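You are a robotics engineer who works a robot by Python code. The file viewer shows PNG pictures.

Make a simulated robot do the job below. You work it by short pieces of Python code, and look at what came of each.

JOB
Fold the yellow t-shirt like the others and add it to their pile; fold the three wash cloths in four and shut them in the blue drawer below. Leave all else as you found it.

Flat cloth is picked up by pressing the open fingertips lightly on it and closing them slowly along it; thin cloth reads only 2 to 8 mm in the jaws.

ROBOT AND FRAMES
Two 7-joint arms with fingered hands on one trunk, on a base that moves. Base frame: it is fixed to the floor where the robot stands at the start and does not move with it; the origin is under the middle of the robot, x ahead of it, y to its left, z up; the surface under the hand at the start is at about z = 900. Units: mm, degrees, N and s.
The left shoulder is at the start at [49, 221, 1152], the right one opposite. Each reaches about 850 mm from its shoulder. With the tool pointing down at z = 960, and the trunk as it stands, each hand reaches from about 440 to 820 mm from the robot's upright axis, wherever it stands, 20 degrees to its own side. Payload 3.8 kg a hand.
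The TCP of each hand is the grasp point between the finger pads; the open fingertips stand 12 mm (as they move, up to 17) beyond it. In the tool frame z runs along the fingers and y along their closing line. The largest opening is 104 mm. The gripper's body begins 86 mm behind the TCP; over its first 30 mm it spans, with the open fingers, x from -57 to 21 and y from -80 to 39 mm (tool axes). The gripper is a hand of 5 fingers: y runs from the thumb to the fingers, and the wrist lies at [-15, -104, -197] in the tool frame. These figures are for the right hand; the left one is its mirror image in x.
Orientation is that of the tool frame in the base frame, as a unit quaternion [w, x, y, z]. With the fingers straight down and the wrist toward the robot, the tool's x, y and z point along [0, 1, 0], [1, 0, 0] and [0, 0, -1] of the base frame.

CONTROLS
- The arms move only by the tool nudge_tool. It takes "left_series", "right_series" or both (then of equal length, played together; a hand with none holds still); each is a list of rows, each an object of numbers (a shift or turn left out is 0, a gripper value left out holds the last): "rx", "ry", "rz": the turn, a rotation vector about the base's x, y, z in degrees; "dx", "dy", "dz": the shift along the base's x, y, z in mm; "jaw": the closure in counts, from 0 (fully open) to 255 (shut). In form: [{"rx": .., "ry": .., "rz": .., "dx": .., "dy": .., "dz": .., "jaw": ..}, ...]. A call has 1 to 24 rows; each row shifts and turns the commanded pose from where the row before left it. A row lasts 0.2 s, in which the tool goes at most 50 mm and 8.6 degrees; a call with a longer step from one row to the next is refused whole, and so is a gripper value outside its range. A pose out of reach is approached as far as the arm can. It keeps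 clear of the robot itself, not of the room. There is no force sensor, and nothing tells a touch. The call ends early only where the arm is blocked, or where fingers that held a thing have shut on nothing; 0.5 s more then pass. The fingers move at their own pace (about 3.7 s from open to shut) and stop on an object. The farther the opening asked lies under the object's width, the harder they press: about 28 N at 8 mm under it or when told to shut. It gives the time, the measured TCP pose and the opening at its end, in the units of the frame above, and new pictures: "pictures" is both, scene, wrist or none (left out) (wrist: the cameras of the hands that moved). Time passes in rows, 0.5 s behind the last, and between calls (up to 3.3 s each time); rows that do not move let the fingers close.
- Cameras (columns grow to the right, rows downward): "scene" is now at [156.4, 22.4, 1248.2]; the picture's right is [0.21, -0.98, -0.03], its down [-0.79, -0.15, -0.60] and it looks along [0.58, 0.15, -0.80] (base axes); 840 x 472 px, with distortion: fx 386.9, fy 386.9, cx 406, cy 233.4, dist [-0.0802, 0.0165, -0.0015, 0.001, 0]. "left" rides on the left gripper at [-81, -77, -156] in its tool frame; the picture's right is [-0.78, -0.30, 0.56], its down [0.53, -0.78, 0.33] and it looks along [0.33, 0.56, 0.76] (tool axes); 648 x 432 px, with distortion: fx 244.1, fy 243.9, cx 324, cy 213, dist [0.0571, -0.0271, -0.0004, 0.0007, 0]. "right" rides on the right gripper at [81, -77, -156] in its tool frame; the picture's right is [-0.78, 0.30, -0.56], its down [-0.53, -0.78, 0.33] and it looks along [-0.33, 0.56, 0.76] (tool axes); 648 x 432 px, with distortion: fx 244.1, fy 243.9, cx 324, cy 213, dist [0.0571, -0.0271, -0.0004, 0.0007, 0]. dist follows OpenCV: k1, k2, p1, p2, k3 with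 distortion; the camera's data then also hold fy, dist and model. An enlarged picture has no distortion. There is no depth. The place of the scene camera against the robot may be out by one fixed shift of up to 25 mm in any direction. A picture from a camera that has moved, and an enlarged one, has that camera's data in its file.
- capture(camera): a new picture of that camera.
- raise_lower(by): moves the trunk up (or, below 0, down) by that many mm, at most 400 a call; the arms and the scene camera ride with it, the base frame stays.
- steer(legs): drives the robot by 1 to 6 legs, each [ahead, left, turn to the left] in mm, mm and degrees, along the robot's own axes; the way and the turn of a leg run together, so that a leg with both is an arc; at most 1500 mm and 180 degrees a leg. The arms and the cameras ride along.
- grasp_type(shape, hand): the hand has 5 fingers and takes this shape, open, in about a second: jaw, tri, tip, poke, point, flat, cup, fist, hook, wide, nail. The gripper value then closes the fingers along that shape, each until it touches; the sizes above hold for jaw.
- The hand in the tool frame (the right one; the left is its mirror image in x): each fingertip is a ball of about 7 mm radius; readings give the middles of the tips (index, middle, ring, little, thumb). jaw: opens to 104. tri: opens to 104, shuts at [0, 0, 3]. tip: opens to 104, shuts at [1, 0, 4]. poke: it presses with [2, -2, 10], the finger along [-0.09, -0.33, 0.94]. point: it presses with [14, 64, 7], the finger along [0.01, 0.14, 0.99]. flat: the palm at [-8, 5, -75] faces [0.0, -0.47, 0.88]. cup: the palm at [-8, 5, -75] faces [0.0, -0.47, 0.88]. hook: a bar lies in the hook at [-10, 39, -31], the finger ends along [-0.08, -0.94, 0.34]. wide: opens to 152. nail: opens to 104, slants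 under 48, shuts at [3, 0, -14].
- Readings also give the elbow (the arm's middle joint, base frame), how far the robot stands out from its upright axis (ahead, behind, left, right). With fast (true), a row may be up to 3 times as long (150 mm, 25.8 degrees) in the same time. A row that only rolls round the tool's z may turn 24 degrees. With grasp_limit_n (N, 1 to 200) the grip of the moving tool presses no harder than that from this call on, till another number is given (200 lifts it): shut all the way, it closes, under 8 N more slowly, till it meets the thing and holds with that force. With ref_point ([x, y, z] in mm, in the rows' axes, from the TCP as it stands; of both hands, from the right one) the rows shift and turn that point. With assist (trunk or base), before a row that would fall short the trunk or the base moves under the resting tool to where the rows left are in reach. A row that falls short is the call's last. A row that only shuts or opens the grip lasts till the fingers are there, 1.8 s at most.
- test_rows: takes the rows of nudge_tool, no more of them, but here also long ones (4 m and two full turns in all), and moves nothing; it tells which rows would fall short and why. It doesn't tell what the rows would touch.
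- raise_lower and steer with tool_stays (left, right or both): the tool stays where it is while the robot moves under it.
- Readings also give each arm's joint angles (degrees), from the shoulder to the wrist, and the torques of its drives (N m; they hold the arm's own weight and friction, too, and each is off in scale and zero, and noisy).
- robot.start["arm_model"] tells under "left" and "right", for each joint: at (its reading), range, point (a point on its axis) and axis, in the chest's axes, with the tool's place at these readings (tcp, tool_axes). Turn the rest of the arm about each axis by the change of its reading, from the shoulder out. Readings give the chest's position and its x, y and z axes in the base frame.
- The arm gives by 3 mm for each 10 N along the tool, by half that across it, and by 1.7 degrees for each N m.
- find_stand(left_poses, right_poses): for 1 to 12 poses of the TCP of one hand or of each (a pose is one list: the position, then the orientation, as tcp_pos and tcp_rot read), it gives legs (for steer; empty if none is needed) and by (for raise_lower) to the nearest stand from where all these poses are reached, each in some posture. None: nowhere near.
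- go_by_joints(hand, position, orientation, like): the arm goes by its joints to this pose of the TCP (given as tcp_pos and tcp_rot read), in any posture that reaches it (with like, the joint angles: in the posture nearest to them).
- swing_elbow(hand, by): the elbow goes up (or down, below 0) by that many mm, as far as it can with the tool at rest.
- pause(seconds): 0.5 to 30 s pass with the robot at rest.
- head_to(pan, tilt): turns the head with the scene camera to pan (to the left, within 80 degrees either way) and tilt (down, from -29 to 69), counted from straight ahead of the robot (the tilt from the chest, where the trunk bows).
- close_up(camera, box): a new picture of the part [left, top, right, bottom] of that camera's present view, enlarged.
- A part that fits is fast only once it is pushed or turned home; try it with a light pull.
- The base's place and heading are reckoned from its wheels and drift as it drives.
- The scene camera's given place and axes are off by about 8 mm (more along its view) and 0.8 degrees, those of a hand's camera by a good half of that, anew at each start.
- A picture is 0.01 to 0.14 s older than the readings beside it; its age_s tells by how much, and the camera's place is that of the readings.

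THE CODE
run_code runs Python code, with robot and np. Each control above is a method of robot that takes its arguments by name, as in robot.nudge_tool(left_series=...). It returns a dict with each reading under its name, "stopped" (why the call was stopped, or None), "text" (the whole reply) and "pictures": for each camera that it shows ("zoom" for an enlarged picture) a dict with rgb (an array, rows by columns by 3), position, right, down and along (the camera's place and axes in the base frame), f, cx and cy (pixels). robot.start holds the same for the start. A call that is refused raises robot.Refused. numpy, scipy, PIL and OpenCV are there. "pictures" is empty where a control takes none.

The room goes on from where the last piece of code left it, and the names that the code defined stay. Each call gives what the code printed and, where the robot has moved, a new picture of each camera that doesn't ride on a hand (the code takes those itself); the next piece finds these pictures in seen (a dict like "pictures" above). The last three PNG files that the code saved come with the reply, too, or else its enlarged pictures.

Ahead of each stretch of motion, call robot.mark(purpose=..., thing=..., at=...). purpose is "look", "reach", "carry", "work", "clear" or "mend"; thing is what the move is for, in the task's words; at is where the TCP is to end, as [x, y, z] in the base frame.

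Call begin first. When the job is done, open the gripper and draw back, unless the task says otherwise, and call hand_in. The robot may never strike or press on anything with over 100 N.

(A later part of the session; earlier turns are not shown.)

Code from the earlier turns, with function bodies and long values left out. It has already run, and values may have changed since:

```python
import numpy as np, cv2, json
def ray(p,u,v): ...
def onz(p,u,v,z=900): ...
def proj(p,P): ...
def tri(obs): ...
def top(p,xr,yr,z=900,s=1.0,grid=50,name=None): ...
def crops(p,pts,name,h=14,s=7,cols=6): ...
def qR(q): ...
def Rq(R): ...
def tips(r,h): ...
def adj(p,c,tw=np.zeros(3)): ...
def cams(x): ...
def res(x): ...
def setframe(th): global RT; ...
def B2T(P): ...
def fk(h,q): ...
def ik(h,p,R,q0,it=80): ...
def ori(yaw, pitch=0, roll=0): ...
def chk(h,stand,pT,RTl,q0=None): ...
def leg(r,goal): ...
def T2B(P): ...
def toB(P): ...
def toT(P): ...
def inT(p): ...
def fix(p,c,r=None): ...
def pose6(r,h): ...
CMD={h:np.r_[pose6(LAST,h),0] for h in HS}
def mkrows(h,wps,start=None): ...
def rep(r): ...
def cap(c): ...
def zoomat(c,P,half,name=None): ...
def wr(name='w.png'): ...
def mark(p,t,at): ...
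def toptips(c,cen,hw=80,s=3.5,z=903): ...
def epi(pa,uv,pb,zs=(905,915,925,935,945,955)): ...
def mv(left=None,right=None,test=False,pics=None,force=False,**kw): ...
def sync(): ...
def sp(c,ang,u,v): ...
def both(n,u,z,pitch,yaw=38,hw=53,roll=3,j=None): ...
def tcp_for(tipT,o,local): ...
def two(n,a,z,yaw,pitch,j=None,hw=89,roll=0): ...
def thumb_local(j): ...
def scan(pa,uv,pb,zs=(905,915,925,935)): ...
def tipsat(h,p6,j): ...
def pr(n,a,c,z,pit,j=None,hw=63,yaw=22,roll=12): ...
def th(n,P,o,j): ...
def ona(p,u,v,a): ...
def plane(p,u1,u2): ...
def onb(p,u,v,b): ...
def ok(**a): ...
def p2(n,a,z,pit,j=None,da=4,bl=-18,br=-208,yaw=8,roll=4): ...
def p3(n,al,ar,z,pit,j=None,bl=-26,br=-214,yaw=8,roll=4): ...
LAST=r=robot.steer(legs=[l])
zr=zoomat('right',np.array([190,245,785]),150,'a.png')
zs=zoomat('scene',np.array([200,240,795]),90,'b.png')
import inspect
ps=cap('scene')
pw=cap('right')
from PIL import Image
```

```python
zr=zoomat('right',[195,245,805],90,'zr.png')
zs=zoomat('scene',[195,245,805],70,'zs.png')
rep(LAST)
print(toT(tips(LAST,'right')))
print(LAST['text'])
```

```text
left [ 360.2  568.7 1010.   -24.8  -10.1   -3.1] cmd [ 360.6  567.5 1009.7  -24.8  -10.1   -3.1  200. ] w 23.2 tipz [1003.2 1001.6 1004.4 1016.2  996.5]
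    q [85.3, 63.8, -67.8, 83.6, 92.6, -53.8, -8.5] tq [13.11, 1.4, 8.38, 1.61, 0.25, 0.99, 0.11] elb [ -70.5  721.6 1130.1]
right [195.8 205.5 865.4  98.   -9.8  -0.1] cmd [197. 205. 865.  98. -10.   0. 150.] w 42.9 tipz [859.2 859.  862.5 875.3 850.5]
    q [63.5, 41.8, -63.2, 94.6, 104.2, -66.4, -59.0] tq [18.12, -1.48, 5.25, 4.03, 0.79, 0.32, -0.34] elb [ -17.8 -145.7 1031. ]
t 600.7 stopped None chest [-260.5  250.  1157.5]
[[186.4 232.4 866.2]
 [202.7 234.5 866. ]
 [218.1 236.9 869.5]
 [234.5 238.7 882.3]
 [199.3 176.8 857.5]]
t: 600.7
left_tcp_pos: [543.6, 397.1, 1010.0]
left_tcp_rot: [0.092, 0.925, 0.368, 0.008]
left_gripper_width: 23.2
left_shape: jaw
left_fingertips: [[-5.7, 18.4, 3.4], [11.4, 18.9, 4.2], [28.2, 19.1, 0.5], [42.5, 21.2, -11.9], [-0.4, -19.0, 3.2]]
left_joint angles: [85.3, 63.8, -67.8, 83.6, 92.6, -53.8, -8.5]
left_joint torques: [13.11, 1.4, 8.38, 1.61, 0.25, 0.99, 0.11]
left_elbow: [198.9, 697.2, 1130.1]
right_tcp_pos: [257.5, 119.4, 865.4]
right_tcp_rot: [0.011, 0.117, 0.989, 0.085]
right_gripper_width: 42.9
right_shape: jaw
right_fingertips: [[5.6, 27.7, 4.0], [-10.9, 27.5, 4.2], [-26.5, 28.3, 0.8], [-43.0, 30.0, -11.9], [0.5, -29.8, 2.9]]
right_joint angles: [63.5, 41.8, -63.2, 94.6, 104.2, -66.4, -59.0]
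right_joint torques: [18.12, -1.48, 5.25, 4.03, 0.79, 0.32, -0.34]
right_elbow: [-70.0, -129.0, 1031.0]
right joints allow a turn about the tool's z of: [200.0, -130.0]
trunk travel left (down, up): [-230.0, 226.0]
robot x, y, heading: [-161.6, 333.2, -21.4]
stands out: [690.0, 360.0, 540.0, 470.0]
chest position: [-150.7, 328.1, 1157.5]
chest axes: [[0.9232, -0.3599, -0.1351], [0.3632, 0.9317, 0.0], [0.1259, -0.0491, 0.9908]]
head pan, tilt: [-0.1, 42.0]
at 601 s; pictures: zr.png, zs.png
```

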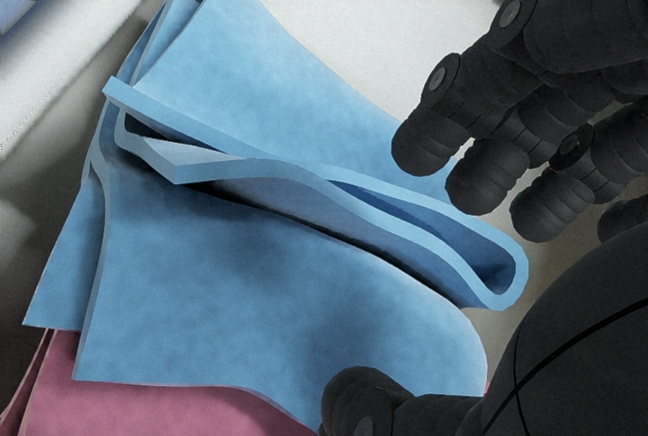

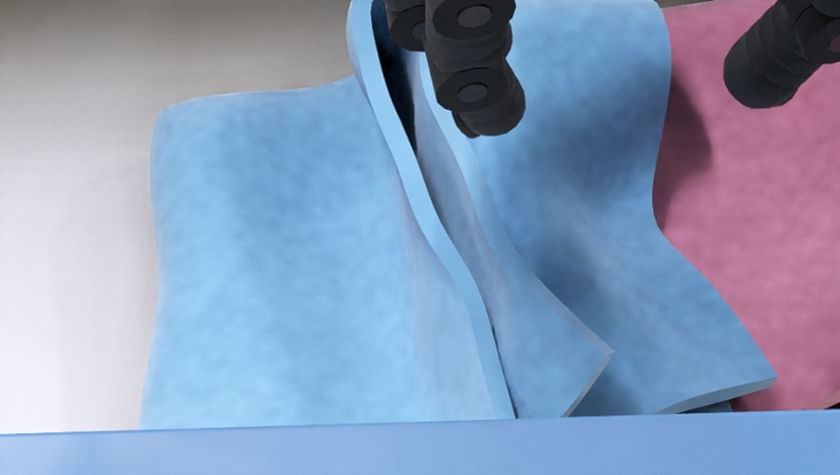

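```python
def curve3(pA,ptsA,pB,polyB):
    # for each pixel in A find the point on polyline B which triangulates best
    polyB=np.array(polyB,float);out=[]
    dense=np.vstack([np.linspace(polyB[i],polyB[i+1],25) for i in range(len(polyB)-1)])
    for u,v in ptsA:
        best=min((tri([(pA,u,v),(pB,x,y)]) for x,y in dense),key=lambda t:t[1][0])
        out.append(best)
    return out
topB=[(108,84),(170,112),(230,142),(290,163),(350,174),(420,188),(480,218),(520,255)]
secB=[(178,174),(230,168),(285,168),(330,192),(400,225),(450,258),(490,300)]
print('top');[print(x) for x in curve3(zs,[(362,20),(378,90),(405,160),(430,215),(468,280),(490,350),(505,410)],zr,topB)]
print('sec');[print(x) for x in curve3(zs,[(425,70),(450,130),(480,190),(505,250),(560,305),(612,352)],zr,secB)]
print('corner sec',tri([(zs,612,352),(zr,176,168)]))
print('lower corner',tri([(zs,776,380),(zr,76,378)]))
print('fold far corner',onz(zs,160,108,795), 'fold near', onz(zs,142,425,790))
for p in [(23,324),(76,378),(240,388),(315,432),(487,395)]: print(p,onz(zr,*p,805).round(0),onz(zr,*p,790).round(0))
```

```text
top
(array([234.3, 258.8, 832.6]), [0.0, 0.0])
(array([214. , 255. , 833.4]), [0.0, 0.0])
(array([197.1, 249.2, 831. ]), [0.0, 0.0])
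(array([184.9, 243.9, 827.9]), [0.1, 0.1])
(array([170.1, 236.2, 826.1]), [0.1, 0.1])
(array([154.7, 231.9, 823.7]), [0.0, 0.0])
(array([141.3, 229.2, 822.8]), [0.1, 0.1])
sec
(array([223.9, 244.9, 827.7]), [0.0, 0.0])
(array([204.3, 239.5, 831.6]), [0.1, 0.1])
(array([187.3, 233.5, 833.4]), [0.1, 0.1])
(array([171.6, 228.7, 834.7]), [0.0, 0.0])
(array([158.1, 218.1, 835.1]), [0.0, 0.0])
(array([148.6, 208.5, 833.9]), [0.8, 0.8])
corner sec (array([147.5, 208.6, 835.5]), [0.6, 0.6])
lower corner (array([160.1, 171.7, 803.5]), [0.9, 0.9])
fold far corner [238.8 307.4 795. ] fold near [157.2 306.  790. ]
(23, 324) [145. 175. 805.] [146. 181. 790.]
(76, 378) [161. 172. 805.] [163. 177. 790.]
(240, 388) [195. 191. 805.] [200. 198. 790.]
(315, 432) [218. 193. 805.] [225. 200. 790.]
(487, 395) [264. 233. 805.] [275. 243. 790.]
at 601 s; pictures: none, as the robot has not moved
```

```python
w=[(3,[191,238,855,104,-9,0,158]),(6,[190,243,818,105,-9,0,165])]
print(ok(right=w))
mark('mend','blue wash cloth',[190,243,818])
r=mv(right=w,quiet=True);print(pose6(r,'right'),r['right_gripper_width'],r['right_joint angles'])
zr=zoomat('right',[190,243,815],90,'zr.png')
zs=zoomat('scene',[190,243,815],70,'zs.png')
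```

```text
(True, 'every row is in reach\nright fingertips at the last pose, as now bent (base frame): [[262.0, 186.0, 819.0], [279.0, 184.0, 819.0], [295.0, 183.0, 823.0], [311.0, 180.0, 83')
[188.5 242.9 819.  105.1  -9.   -0.2] 37.0 [62.6, 33.5, -67.3, 87.0, 102.3, -66.8, -66.1]
at 603 s; pictures: scene, zr.png, zs.png
```

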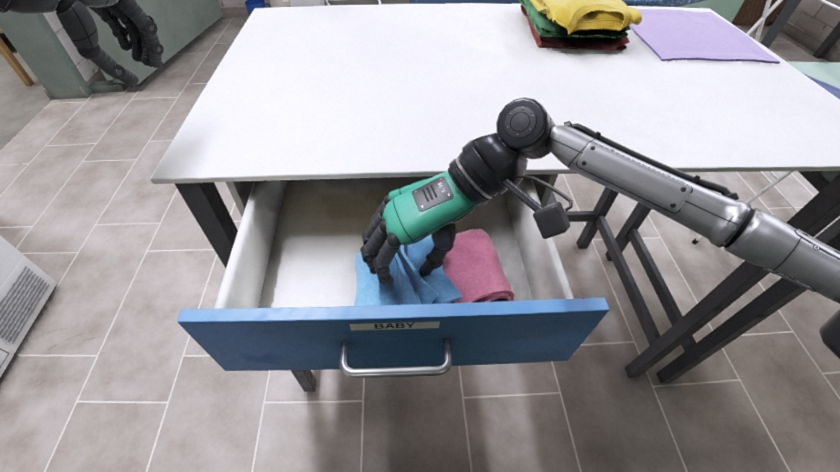

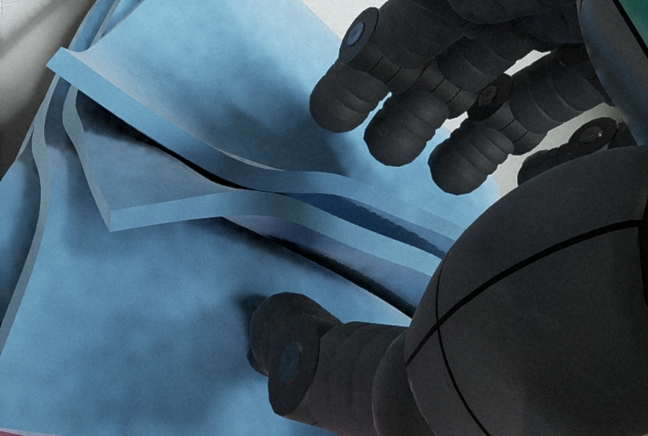

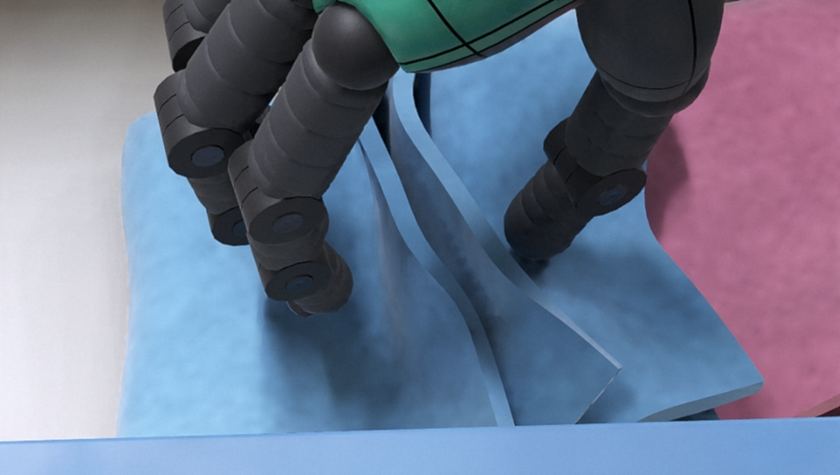

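```python
w=[(3,[190,242,818,105,-9,0,225]),(4,[190,242,818,105,-9,0,255]),(5,[190,242,818,105,-9,0,255])]
r=mv(right=w,quiet=True);print(pose6(r,'right'),r['right_gripper_width'],r['right_joint angles'])
zr=zoomat('right',[190,243,815],90,'zr.png')
zs=zoomat('scene',[190,243,815],70,'zs.png')
```

```text
[189.  242.  818.5 105.2  -9.   -0.2] 10.3 [62.5, 33.5, -67.3, 86.8, 102.3, -66.9, -66.4]
at 605 s; pictures: scene, zr.png, zs.png
```

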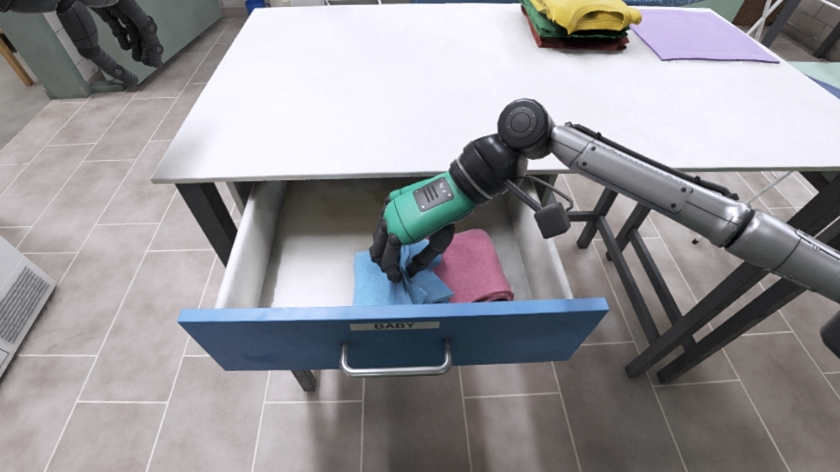

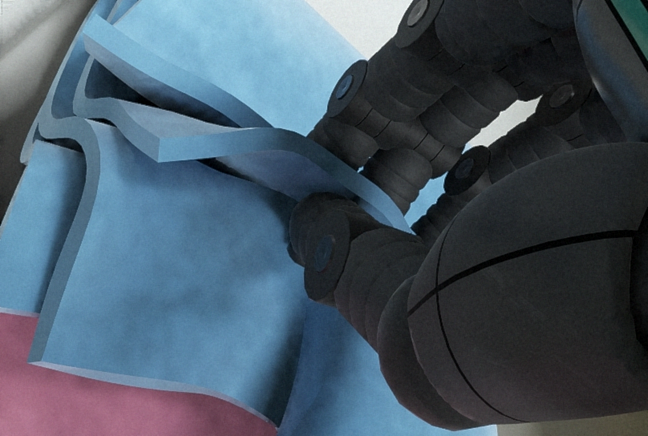

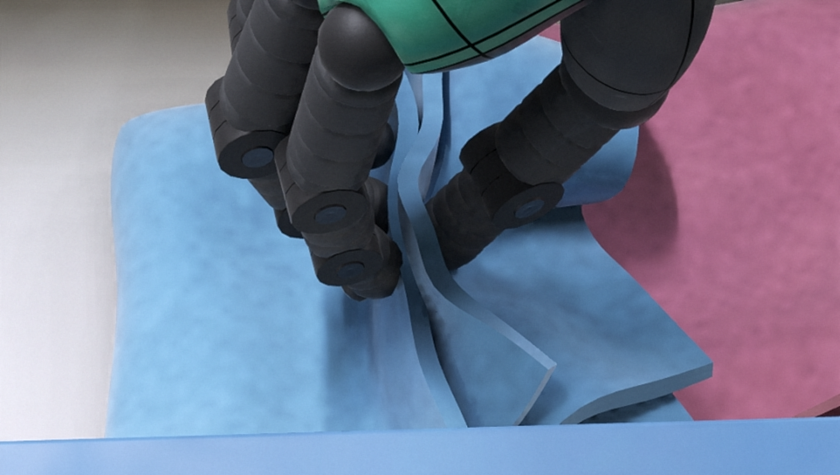

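```python
w=[(1,[190,242,819,105,-8,0,205]),(3,[190,242,825,105,-6,0,205]),(4,[190,242,825,105,-6,0,255]),(5,[190,242,825,105,-6,0,255])]
r=mv(right=w,quiet=True);print(pose6(r,'right'),r['right_gripper_width'],r['right_joint angles'])
zr=zoomat('right',[190,243,815],90,'zr.png')
zs=zoomat('scene',[190,243,815],70,'zs.png')
```

```text
[189.2 242.5 825.7 105.1  -6.    0.1] 0.0 [64.6, 33.1, -68.4, 88.0, 100.0, -68.1, -62.8]
at 608 s; pictures: scene, zr.png, zs.png
```

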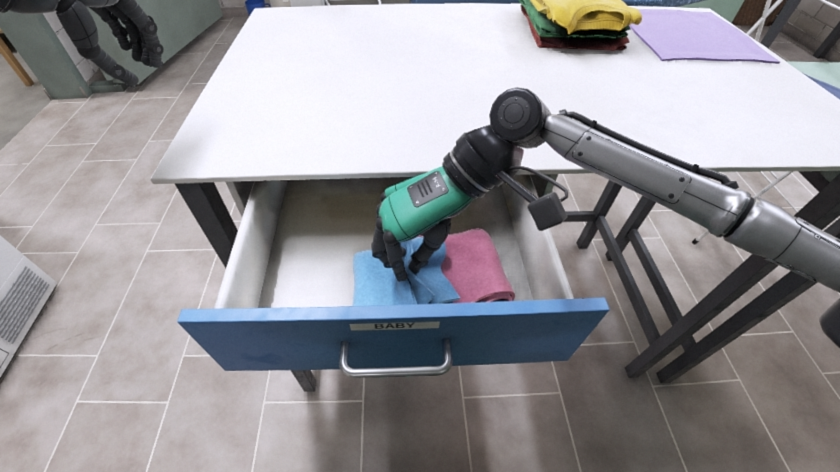

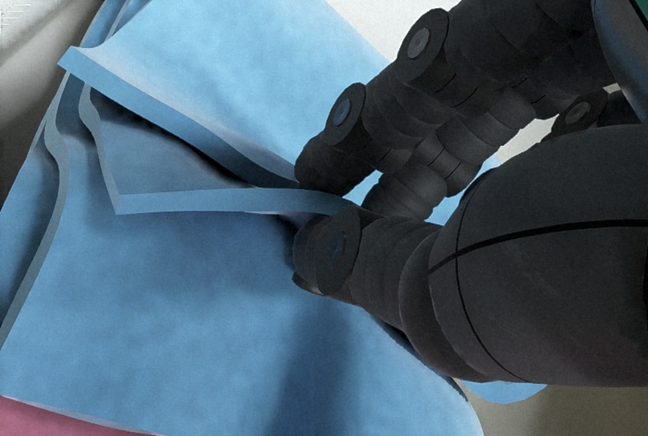

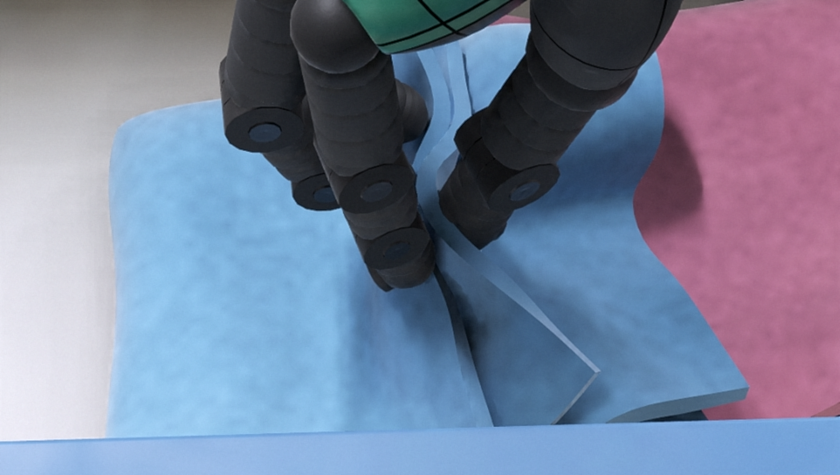

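```python
print(toT(tips(LAST,'right')).round(1))
P=toT(tips(LAST,'right'))[4]
o=(105,-5,0)
w=[th(2,[P[0]+1,P[1]-3,P[2]],o,195),th(4,[P[0]+1,P[1]-4,P[2]-8],o,195),th(7,[P[0]+1,P[1]-3,P[2]-8],o,240),th(8,[P[0]+1,P[1]-3,P[2]-8],o,240)]
w[-1][1][-1]=255
w.append((9,w[-1][1]))
for x in w: print(x[0],np.round(x[1],1))
r=mv(right=w,quiet=True);print(pose6(r,'right'),r['right_gripper_width'],r['right_joint angles'])
zr=zoomat('right',[190,243,815],90,'zr.png')
zs=zoomat('scene',[190,243,815],70,'zs.png')
```

```text
[[181.7 248.3 821.8]
 [199.2 251.7 820.8]
 [215.4 249.5 825.3]
 [229.5 253.9 838.4]
 [192.4 234.9 821.3]]
2 [188.5 250.2 826.  105.   -5.    0.  195. ]
4 [188.5 249.2 818.  105.   -5.    0.  195. ]
7 [190.8 241.3 817.2 105.   -5.    0.  240. ]
8 [190.8 241.3 817.2 105.   -5.    0.  255. ]
9 [190.8 241.3 817.2 105.   -5.    0.  255. ]
[189.8 241.5 817.8 105.2  -4.9  -0.1] 5.4 [65.1, 33.0, -70.1, 87.5, 99.6, -67.1, -63.0]
at 611 s; pictures: scene, zr.png, zs.png
```

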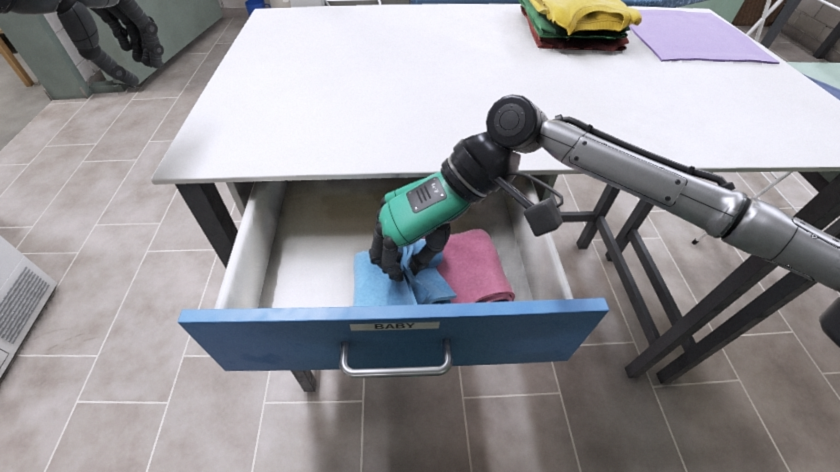

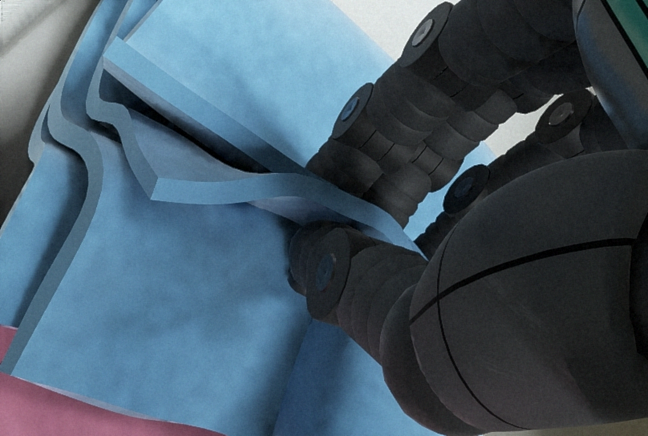

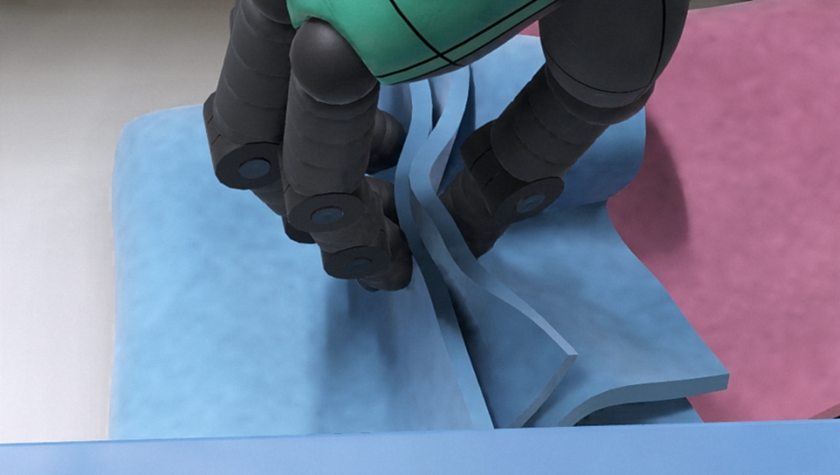

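```python
mark('mend','blue wash cloth',[195,300,865])
w=[(2,[191,248,835,104,-5,0,255]),(6,[195,300,868,100,-5,0,255])]
r=mv(right=w,quiet=True);print(pose6(r,'right'),r['right_gripper_width'],r['right_joint angles'])
zr=zoomat('right',[190,270,820],130,'zr.png')
zs=zoomat('scene',[190,280,815],100,'zs.png')
```

```text
[194.2 300.6 869.   99.9  -5.1  -0.1] 3.8 [69.9, 26.5, -69.6, 88.7, 95.2, -65.8, -48.4]
at 613 s; pictures: scene, zr.png, zs.png
```

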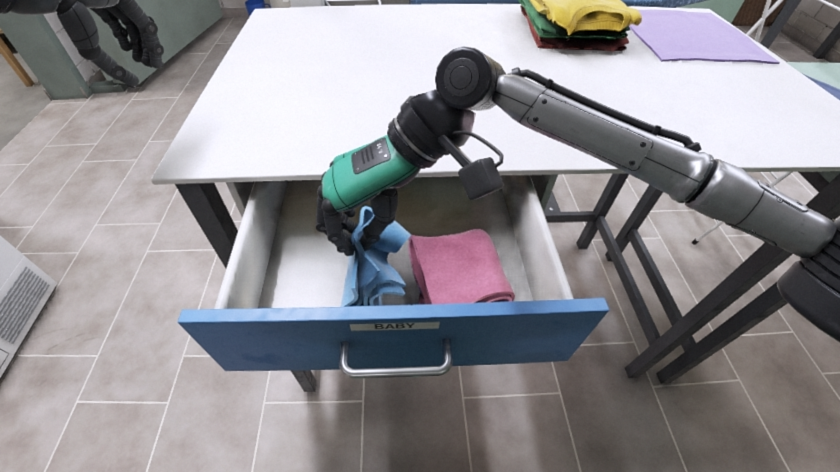

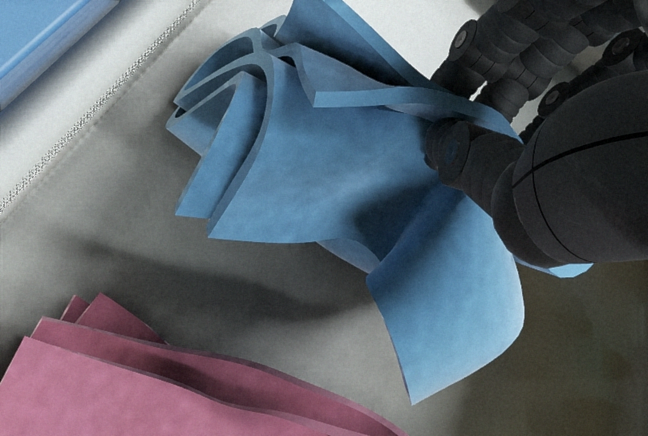

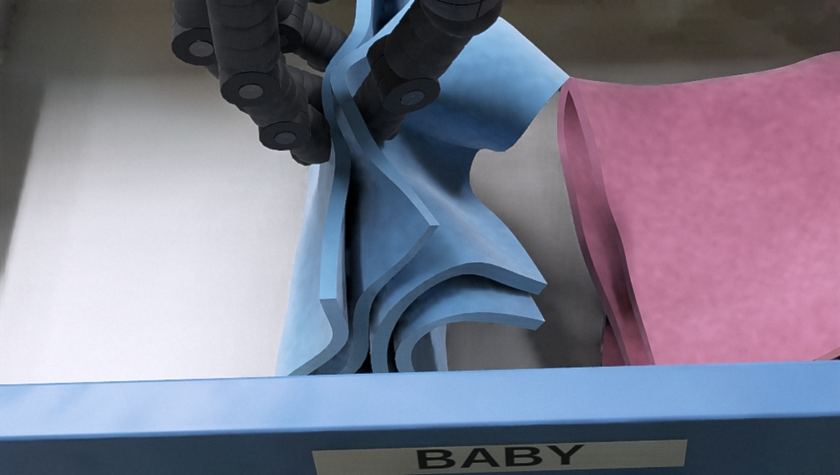

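```python
mark('mend','blue wash cloth',[200,322,812])
w=[(3,[199,365,886,95,-5,0,255]),(5,[200,398,884,92,-5,0,255]),(7,[200,398,862,92,-6,0,255]),(9,[200,380,838,92,-9,0,255]),(11,[200,350,819,92,-12,0,255]),(13,[200,324,812,92,-13,0,255])]
r=mv(right=w,quiet=True);print(pose6(r,'right'),r['right_gripper_width'],r['right_joint angles'])
zr=zoomat('right',[195,330,800],130,'zr.png')
zs=zoomat('scene',[195,330,800],100,'zs.png')
```

```text
[199.2 324.1 813.2  92.1 -13.   -0.3] 2.7 [61.5, 26.2, -69.8, 86.2, 93.9, -52.4, -50.4]
at 616 s; pictures: scene, zr.png, zs.png
```

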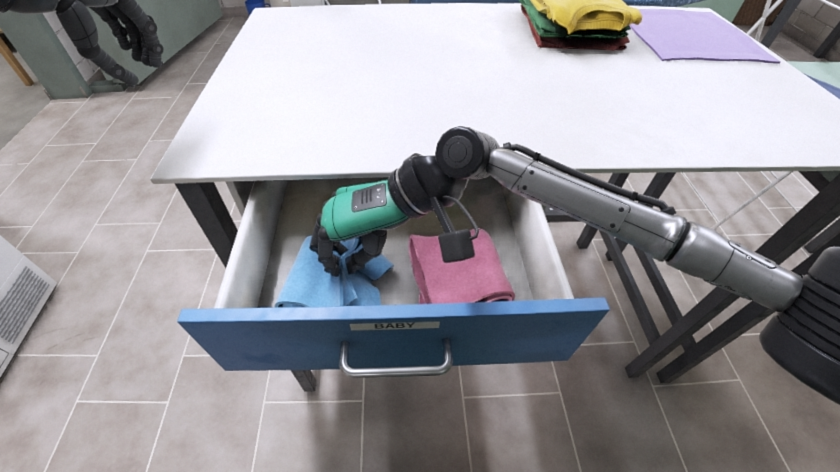

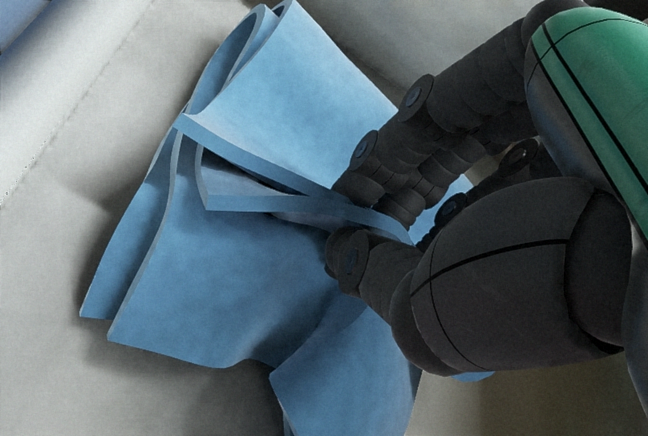

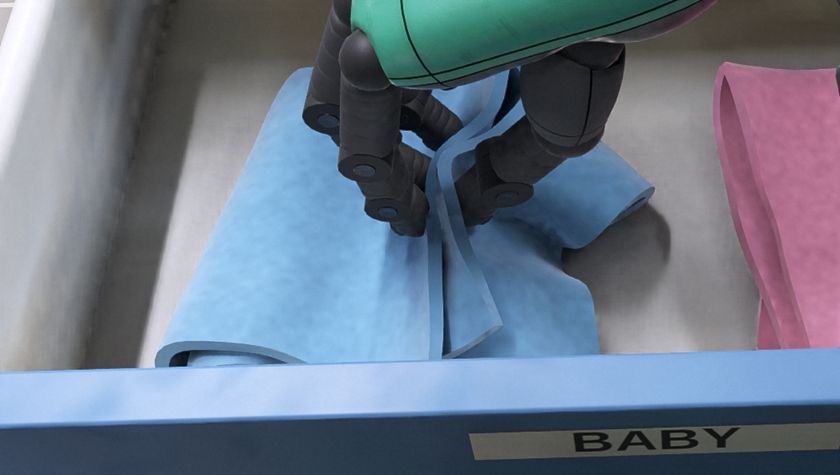

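```python
w=[(2,[200,320,813,92,-12,0,195]),(3,[200,320,814,92,-12,0,195])]
r=mv(right=w,quiet=True);print(pose6(r,'right'),r['right_gripper_width'],r['right_joint angles'])
zr=zoomat('right',[195,330,800],130,'zr.png')
zs=zoomat('scene',[195,330,800],100,'zs.png')
```

```text
[199.4 319.9 814.2  92.1 -12.   -0.2] 25.4 [62.1, 26.5, -70.1, 86.5, 93.3, -53.1, -49.5]
at 618 s; pictures: scene, zr.png, zs.png
```

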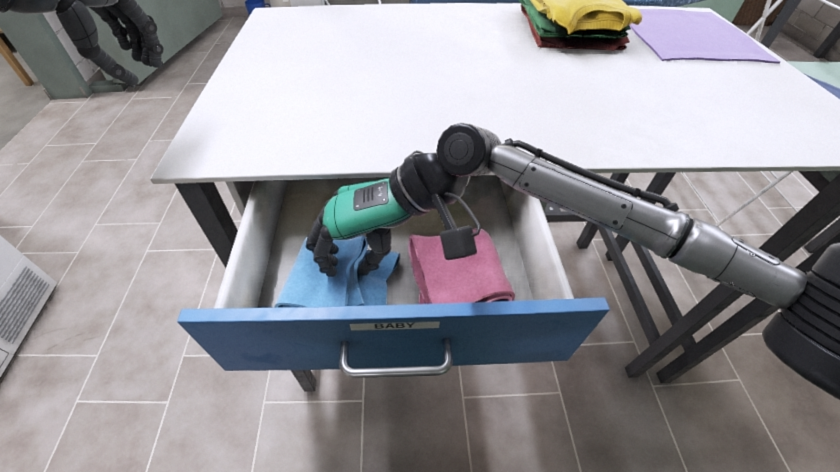

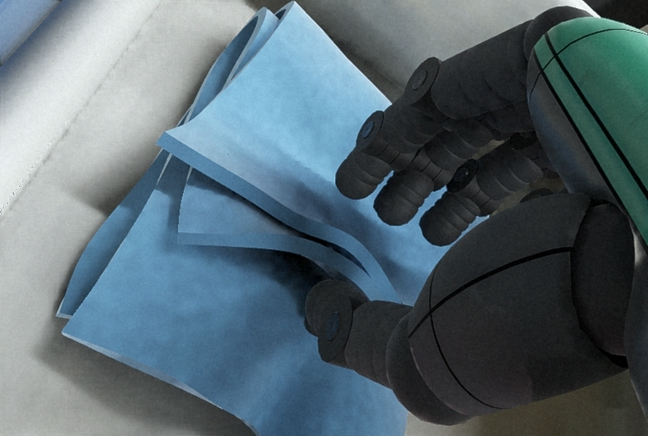

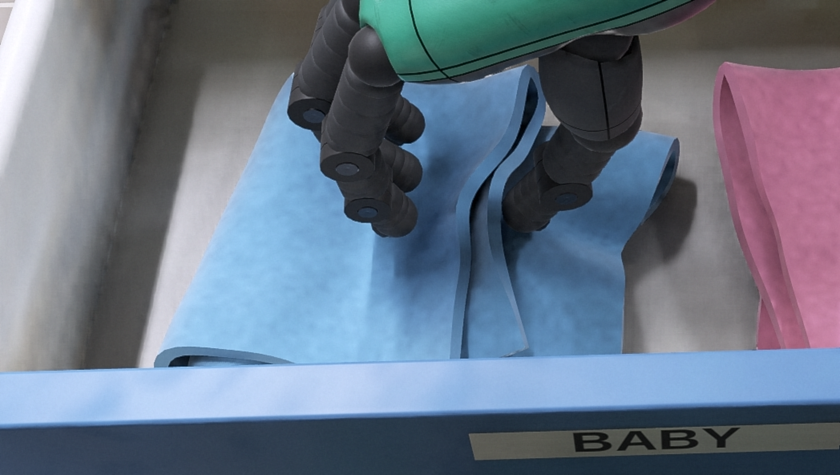

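```python
print(toT(tips(LAST,'right')).round(1))
topB=[(160,140),(200,170),(260,203),(320,228),(370,262),(400,300)]
secB=[(180,238),(240,241),(290,245),(330,262),(365,292)]
print('top');[print(x) for x in curve3(zs,[(455,350),(462,280),(463,210),(490,160),(520,100)],zr,topB)]
print('sec');[print(x) for x in curve3(zs,[(526,348),(505,280),(495,215),(505,170)],zr,secB)]
print('top corner',onz(zr,160,140,818),'sec corner',tri([(zs,526,350),(zr,180,238)]))
print('fold near outer',tri([(zs,163,352),(zr,292,4)]))
for p in [(62,332),(58,316),(150,375),(245,420)]: print(p,onz(zr,*p,790).round(0),onz(zr,*p,780).round(0))
for p in [(292,75),(220,225),(678,145),(625,255),(622,350),(530,68)]: print(p,onz(zs,*p,795).round(0),onz(zs,*p,785).round(0))
```

```text
[[192.1 339.6 814.4]
 [210.  340.9 814.8]
 [224.9 340.1 818.5]
 [241.8 340.7 830.4]
 [201.1 298.8 806.9]]
top
(array([150.9, 317.5, 804.1]), [0.1, 0.1])
(array([172.3, 316.6, 808.7]), [0.2, 0.2])
(array([197.4, 318.4, 810.5]), [0.0, 0.0])
(array([212.6, 310.5, 816.3]), [0.0, 0.0])
(array([212.2, 298.6, 835.7]), [7.4, 7.4])
sec
(array([153.6, 296.9, 801.9]), [1.0, 1.0])
(array([171.5, 303.3, 810.3]), [0.1, 0.1])
(array([192.4, 307.5, 814.8]), [0.0, 0.0])
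(array([206.8, 305.1, 816.3]), [1.5, 1.5])
top corner [134.8 308.8 818. ] sec corner (array([153.5, 297.1, 801.2]), [1.2, 1.2])
fold near outer (array([152.2, 406. , 802.3]), [0.4, 0.4])
(62, 332) [142. 268. 790.] [144. 272. 780.]
(58, 316) [139. 271. 790.] [141. 275. 780.]
(150, 375) [166. 269. 790.] [169. 272. 780.]
(245, 420) [194. 269. 790.] [199. 273. 780.]
(292, 75) [266. 387. 795.] [274. 390. 785.]
(220, 225) [203. 400. 795.] [210. 404. 785.]
(678, 145) [234. 251. 795.] [242. 251. 785.]
(625, 255) [190. 268. 795.] [197. 268. 785.]
(622, 350) [156. 268. 795.] [161. 268. 785.]
(530, 68) [269. 303. 795.] [277. 304. 785.]
at 618 s; pictures: none, as the robot has not moved
```

```python
w=[(2,[200,321,809,91,-13,0,200]),(5,[200,323,807.5,91,-13,0,238]),(6,[200,323,807.5,91,-13,0,255]),(7,[200,323,807.5,91,-13,0,255])]
r=mv(right=w,quiet=True);print(pose6(r,'right'),r['right_gripper_width'],r['right_joint angles'])
zr=zoomat('right',[195,330,800],110,'zr.png')
zs=zoomat('scene',[195,330,800],80,'zs.png')
```

```text
[199.  323.1 808.3  91.1 -12.9  -0.1] 5.7 [60.9, 26.4, -70.0, 86.4, 93.0, -51.5, -49.6]
at 620 s; pictures: scene, zr.png, zs.png
```

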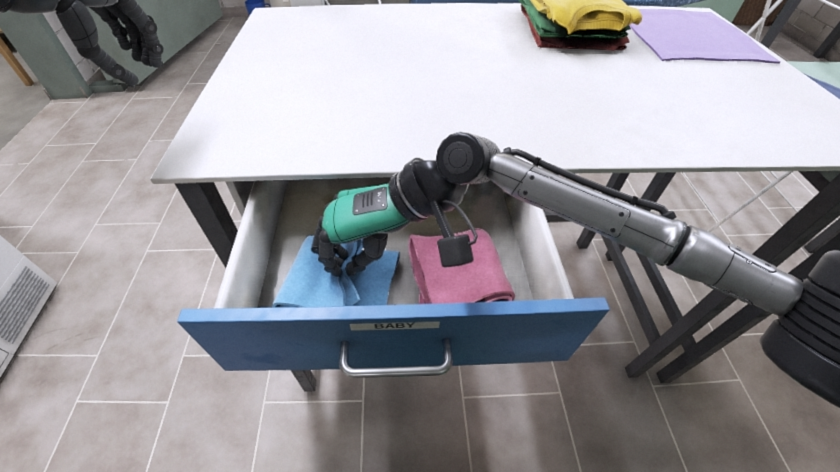

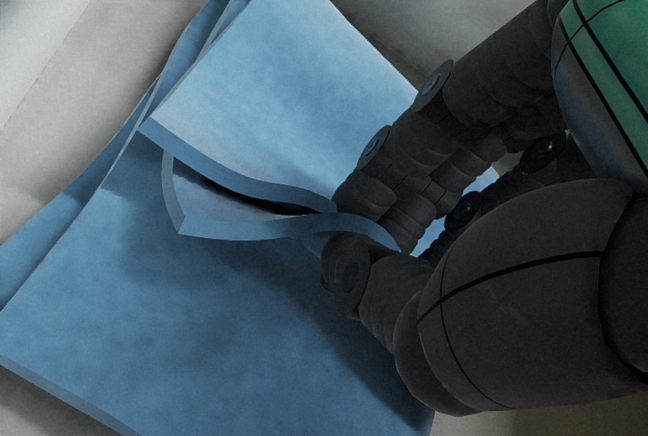

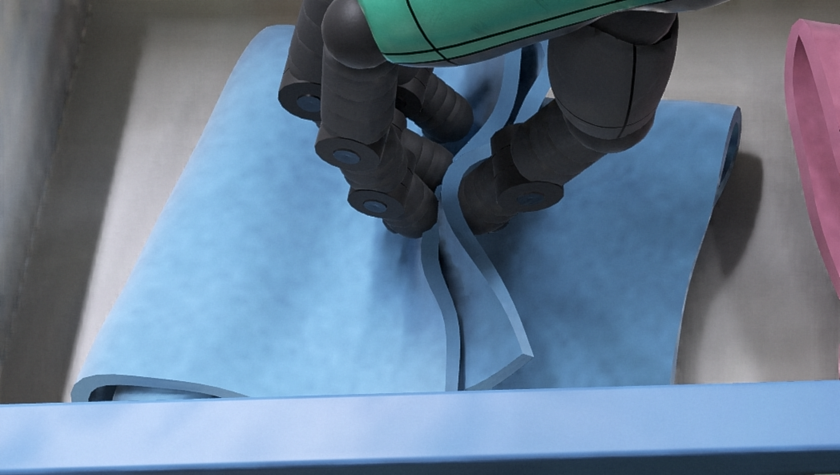

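```python
mark('mend','blue wash cloth',[200,279,806])
w=[(2,[200,328,828,91,-12,0,255]),(5,[200,333,862,91,-12,0,255])]
r=mv(right=w,quiet=True);print(pose6(r,'right'),r['right_gripper_width'],r['right_joint angles'])
zr=zoomat('right',[195,330,810],110,'zr.png')
zs=zoomat('scene',[195,330,810],80,'zs.png')
```

```text
[199.4 333.  862.7  91.1 -12.2  -0.3] 1.4 [66.6, 26.3, -69.8, 90.1, 92.8, -54.6, -42.1]
at 622 s; pictures: scene, zr.png, zs.png
```

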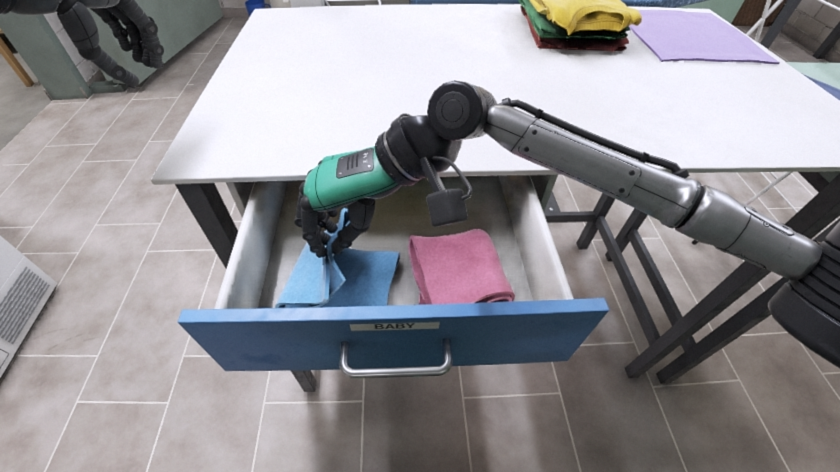

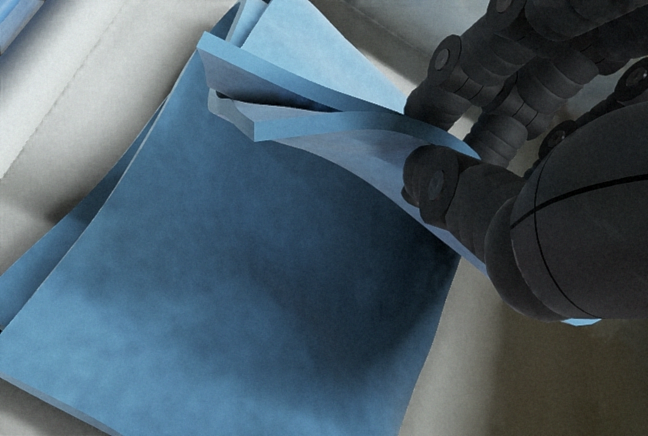

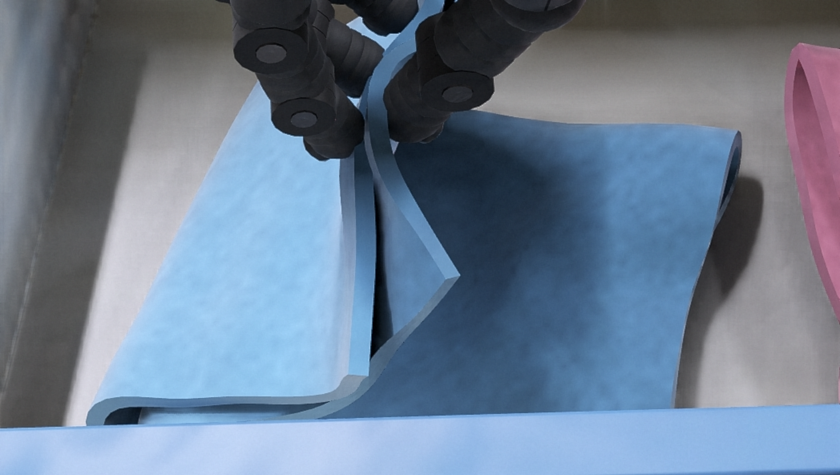

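```python
w=[(3,[199,303,850,90,-14,0,255]),(5,[198,281,828,89,-15,0,255]),(7,[198,272,808,88,-15,0,255])]
r=mv(right=w,quiet=True);print(pose6(r,'right'),r['right_gripper_width'],r['right_joint angles'])
zr=zoomat('right',[195,310,800],130,'zr.png')
zs=zoomat('scene',[195,320,800],90,'zs.png')
```

```text
[196.7 272.  809.   88.2 -15.   -0.3] 1.1 [56.8, 35.6, -66.6, 92.6, 96.1, -50.0, -52.3]
at 624 s; pictures: scene, zr.png, zs.png
```

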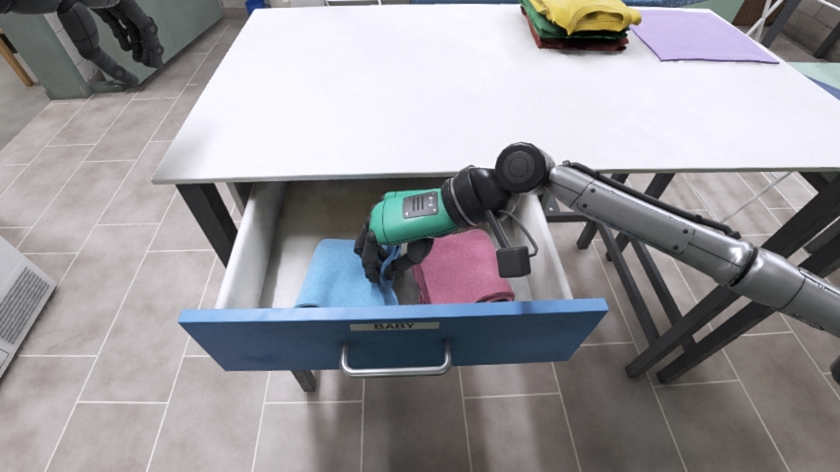

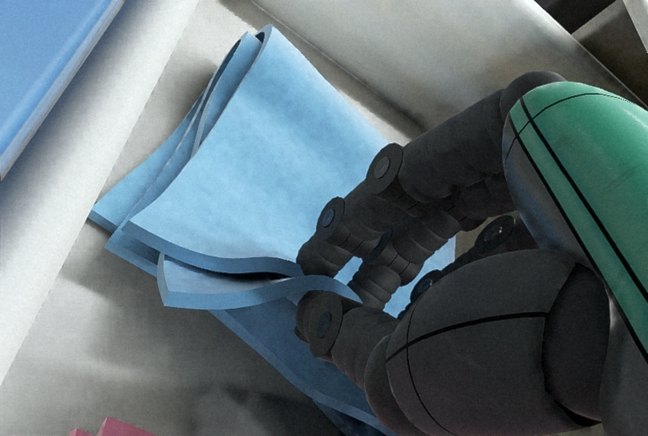

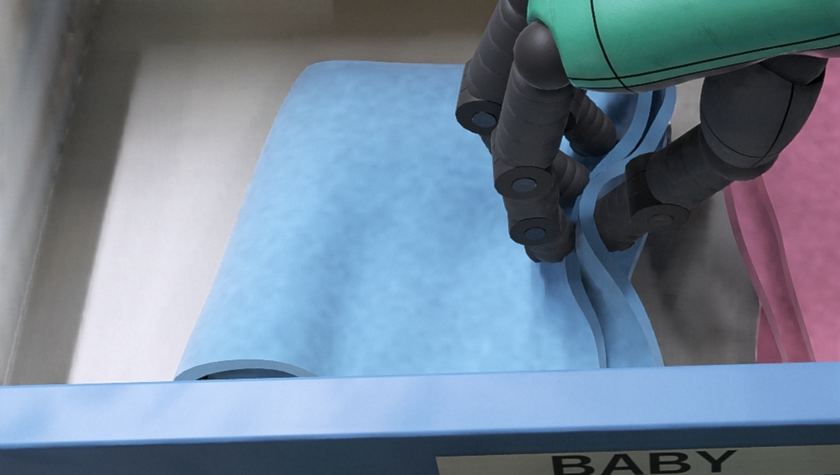

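```python
print(CMD['right'], pose6(LAST,'right').round(1), LAST['t'])
zr=zoomat('right',[195,310,800],130,'zr.png')
zs=zoomat('scene',[195,320,800],90,'zs.png')
print(toT(tips(LAST,'right')).round(1))
for p in [(88,218),(106,248),(215,315),(300,385)]: print('low',p,onz(zr,*p,788).round(0),onz(zr,*p,778).round(0))
for p in [(124,230),(162,303)]: print('up',p,onz(zr,*p,800).round(0))
```

```text
[198. 272. 808.  88. -15.   0. 255.] [196.7 272.  809.   88.2 -15.   -0.3] 623.5
[[188.3 284.2 806.4]
 [207.9 280.7 807.5]
 [224.7 272.9 810.7]
 [240.2 270.7 821.5]
 [194.4 267.4 805. ]]
low (88, 218) [126. 272. 788.] [127. 279. 778.]
low (106, 248) [134. 266. 788.] [135. 273. 778.]
low (215, 315) [170. 263. 788.] [174. 270. 778.]
low (300, 385) [203. 255. 788.] [210. 261. 778.]
up (124, 230) [134. 265. 800.]
up (162, 303) [150. 251. 800.]
at 624 s; pictures: zr.png, zs.png
```

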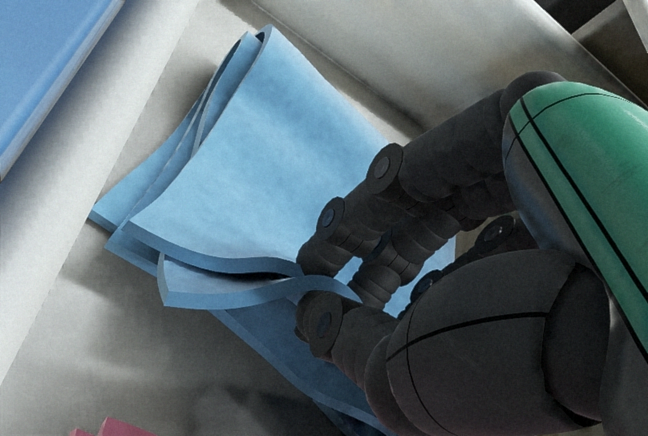

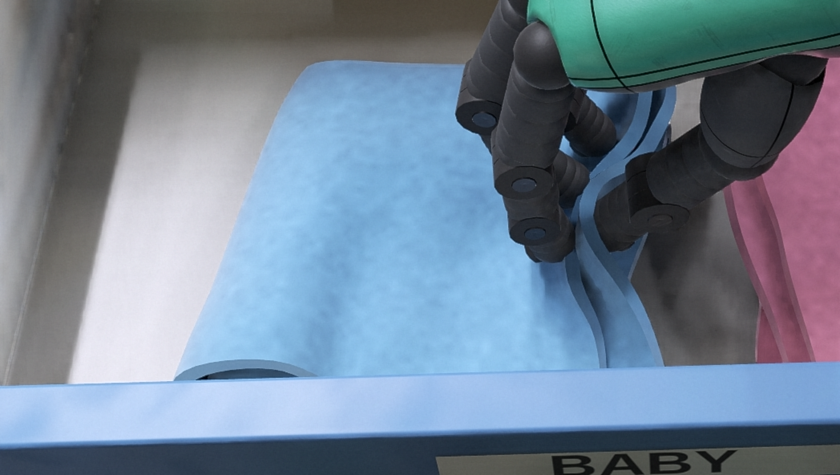

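```python
mark('clear','blue wash cloth',[200,235,880])
w=[(2,[198,265,808,88,-14,0,205]),(4,[198,256,813,88,-10,0,205]),(6,[199,245,835,90,-10,0,205]),(8,[200,235,880,90,-10,0,205])]
r=mv(right=w,quiet=True);print(pose6(r,'right'),r['right_gripper_width'],r['right_joint angles'])
zr=zoomat('right',[195,290,800],130,'zr.png')
zs=zoomat('scene',[195,280,800],120,'zs.png')
```

```text
[199.  234.8 881.5  90.1 -10.1  -0.2] 22.1 [65.3, 41.0, -64.8, 98.8, 98.4, -60.0, -45.8]
at 626 s; pictures: scene, zr.png, zs.png
```

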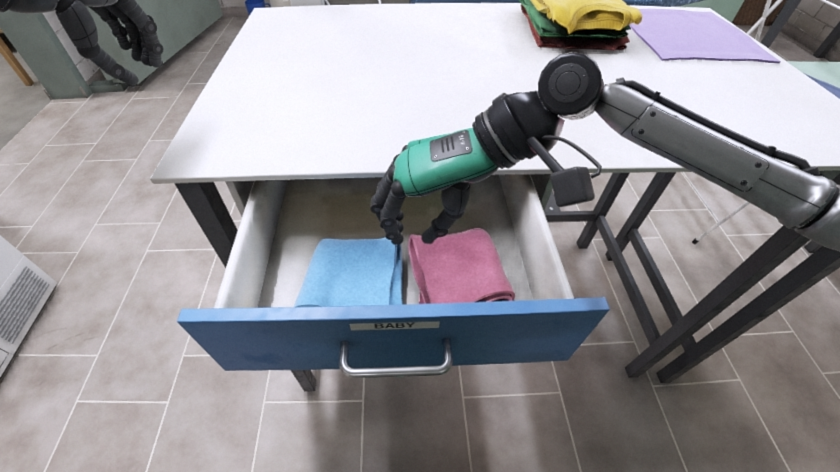

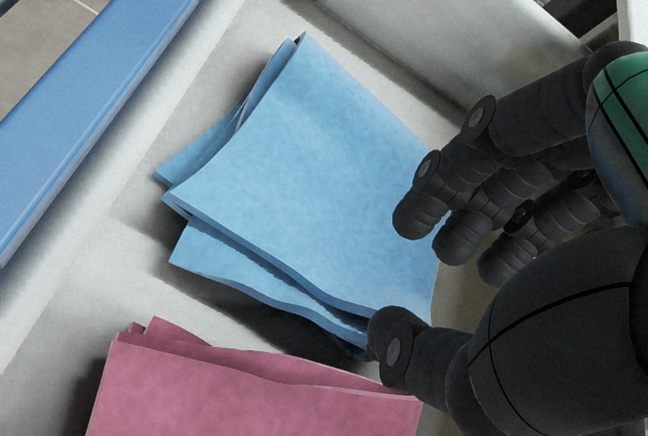

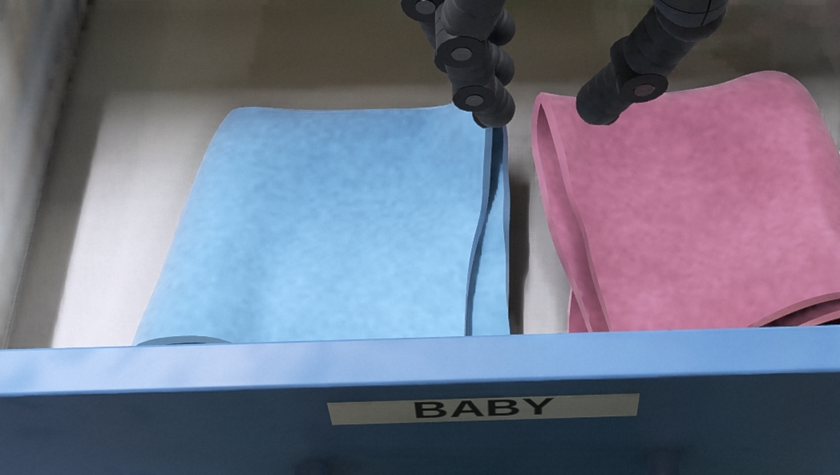

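```python
ps=cap('scene')
for p in [(633,376),(665,382),(305,390),(582,247),(609,258)]: print(p,onz(ps,*p,0).round(0))
for p in [(660,60),(779,62),(712,12),(631,10),(788,62),(153,181),(700,171)]: print(p,onz(ps,*p,903).round(0))
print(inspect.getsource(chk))
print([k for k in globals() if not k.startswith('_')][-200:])
Image.fromarray(ps['rgb']).resize((1680,944),Image.LANCZOS).save('s.png')
```

```text
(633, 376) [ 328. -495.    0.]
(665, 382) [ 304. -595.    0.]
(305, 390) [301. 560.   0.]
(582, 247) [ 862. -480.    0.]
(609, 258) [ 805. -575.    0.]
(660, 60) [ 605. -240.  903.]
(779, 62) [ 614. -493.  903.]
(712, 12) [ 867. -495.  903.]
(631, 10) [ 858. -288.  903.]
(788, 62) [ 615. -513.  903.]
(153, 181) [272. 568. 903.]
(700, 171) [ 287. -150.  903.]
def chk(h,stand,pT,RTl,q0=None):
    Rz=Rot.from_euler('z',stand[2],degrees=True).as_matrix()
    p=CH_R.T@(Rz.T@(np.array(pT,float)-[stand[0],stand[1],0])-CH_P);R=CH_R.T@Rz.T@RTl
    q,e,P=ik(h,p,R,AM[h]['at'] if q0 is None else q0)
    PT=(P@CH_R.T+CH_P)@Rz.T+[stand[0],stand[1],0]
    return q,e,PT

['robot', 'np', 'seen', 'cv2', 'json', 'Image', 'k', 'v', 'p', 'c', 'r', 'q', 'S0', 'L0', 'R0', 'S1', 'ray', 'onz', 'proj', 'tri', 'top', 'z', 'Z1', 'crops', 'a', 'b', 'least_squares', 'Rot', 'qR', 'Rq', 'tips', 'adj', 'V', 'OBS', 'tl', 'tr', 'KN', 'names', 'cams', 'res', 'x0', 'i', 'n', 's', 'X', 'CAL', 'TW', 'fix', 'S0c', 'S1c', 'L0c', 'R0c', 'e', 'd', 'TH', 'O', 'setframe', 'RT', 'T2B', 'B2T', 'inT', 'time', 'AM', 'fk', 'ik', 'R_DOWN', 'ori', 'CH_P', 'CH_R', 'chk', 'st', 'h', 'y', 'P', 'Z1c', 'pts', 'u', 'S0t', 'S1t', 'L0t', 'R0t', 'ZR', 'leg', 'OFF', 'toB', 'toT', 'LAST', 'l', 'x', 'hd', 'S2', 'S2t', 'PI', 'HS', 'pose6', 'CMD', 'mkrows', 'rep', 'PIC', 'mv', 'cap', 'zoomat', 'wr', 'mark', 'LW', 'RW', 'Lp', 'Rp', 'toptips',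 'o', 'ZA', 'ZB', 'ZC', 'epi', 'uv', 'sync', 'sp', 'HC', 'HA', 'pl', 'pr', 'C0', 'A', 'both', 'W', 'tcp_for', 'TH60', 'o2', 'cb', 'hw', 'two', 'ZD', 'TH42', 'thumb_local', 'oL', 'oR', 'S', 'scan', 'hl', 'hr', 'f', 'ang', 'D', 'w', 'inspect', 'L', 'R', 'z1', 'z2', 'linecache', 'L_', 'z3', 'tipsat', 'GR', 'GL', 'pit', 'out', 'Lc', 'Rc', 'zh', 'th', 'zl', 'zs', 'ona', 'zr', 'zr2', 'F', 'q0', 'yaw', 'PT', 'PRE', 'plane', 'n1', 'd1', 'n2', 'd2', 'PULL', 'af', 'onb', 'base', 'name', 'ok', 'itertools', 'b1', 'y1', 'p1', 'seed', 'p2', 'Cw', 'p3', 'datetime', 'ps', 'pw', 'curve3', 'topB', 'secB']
at 626 s; pictures: s.png
```

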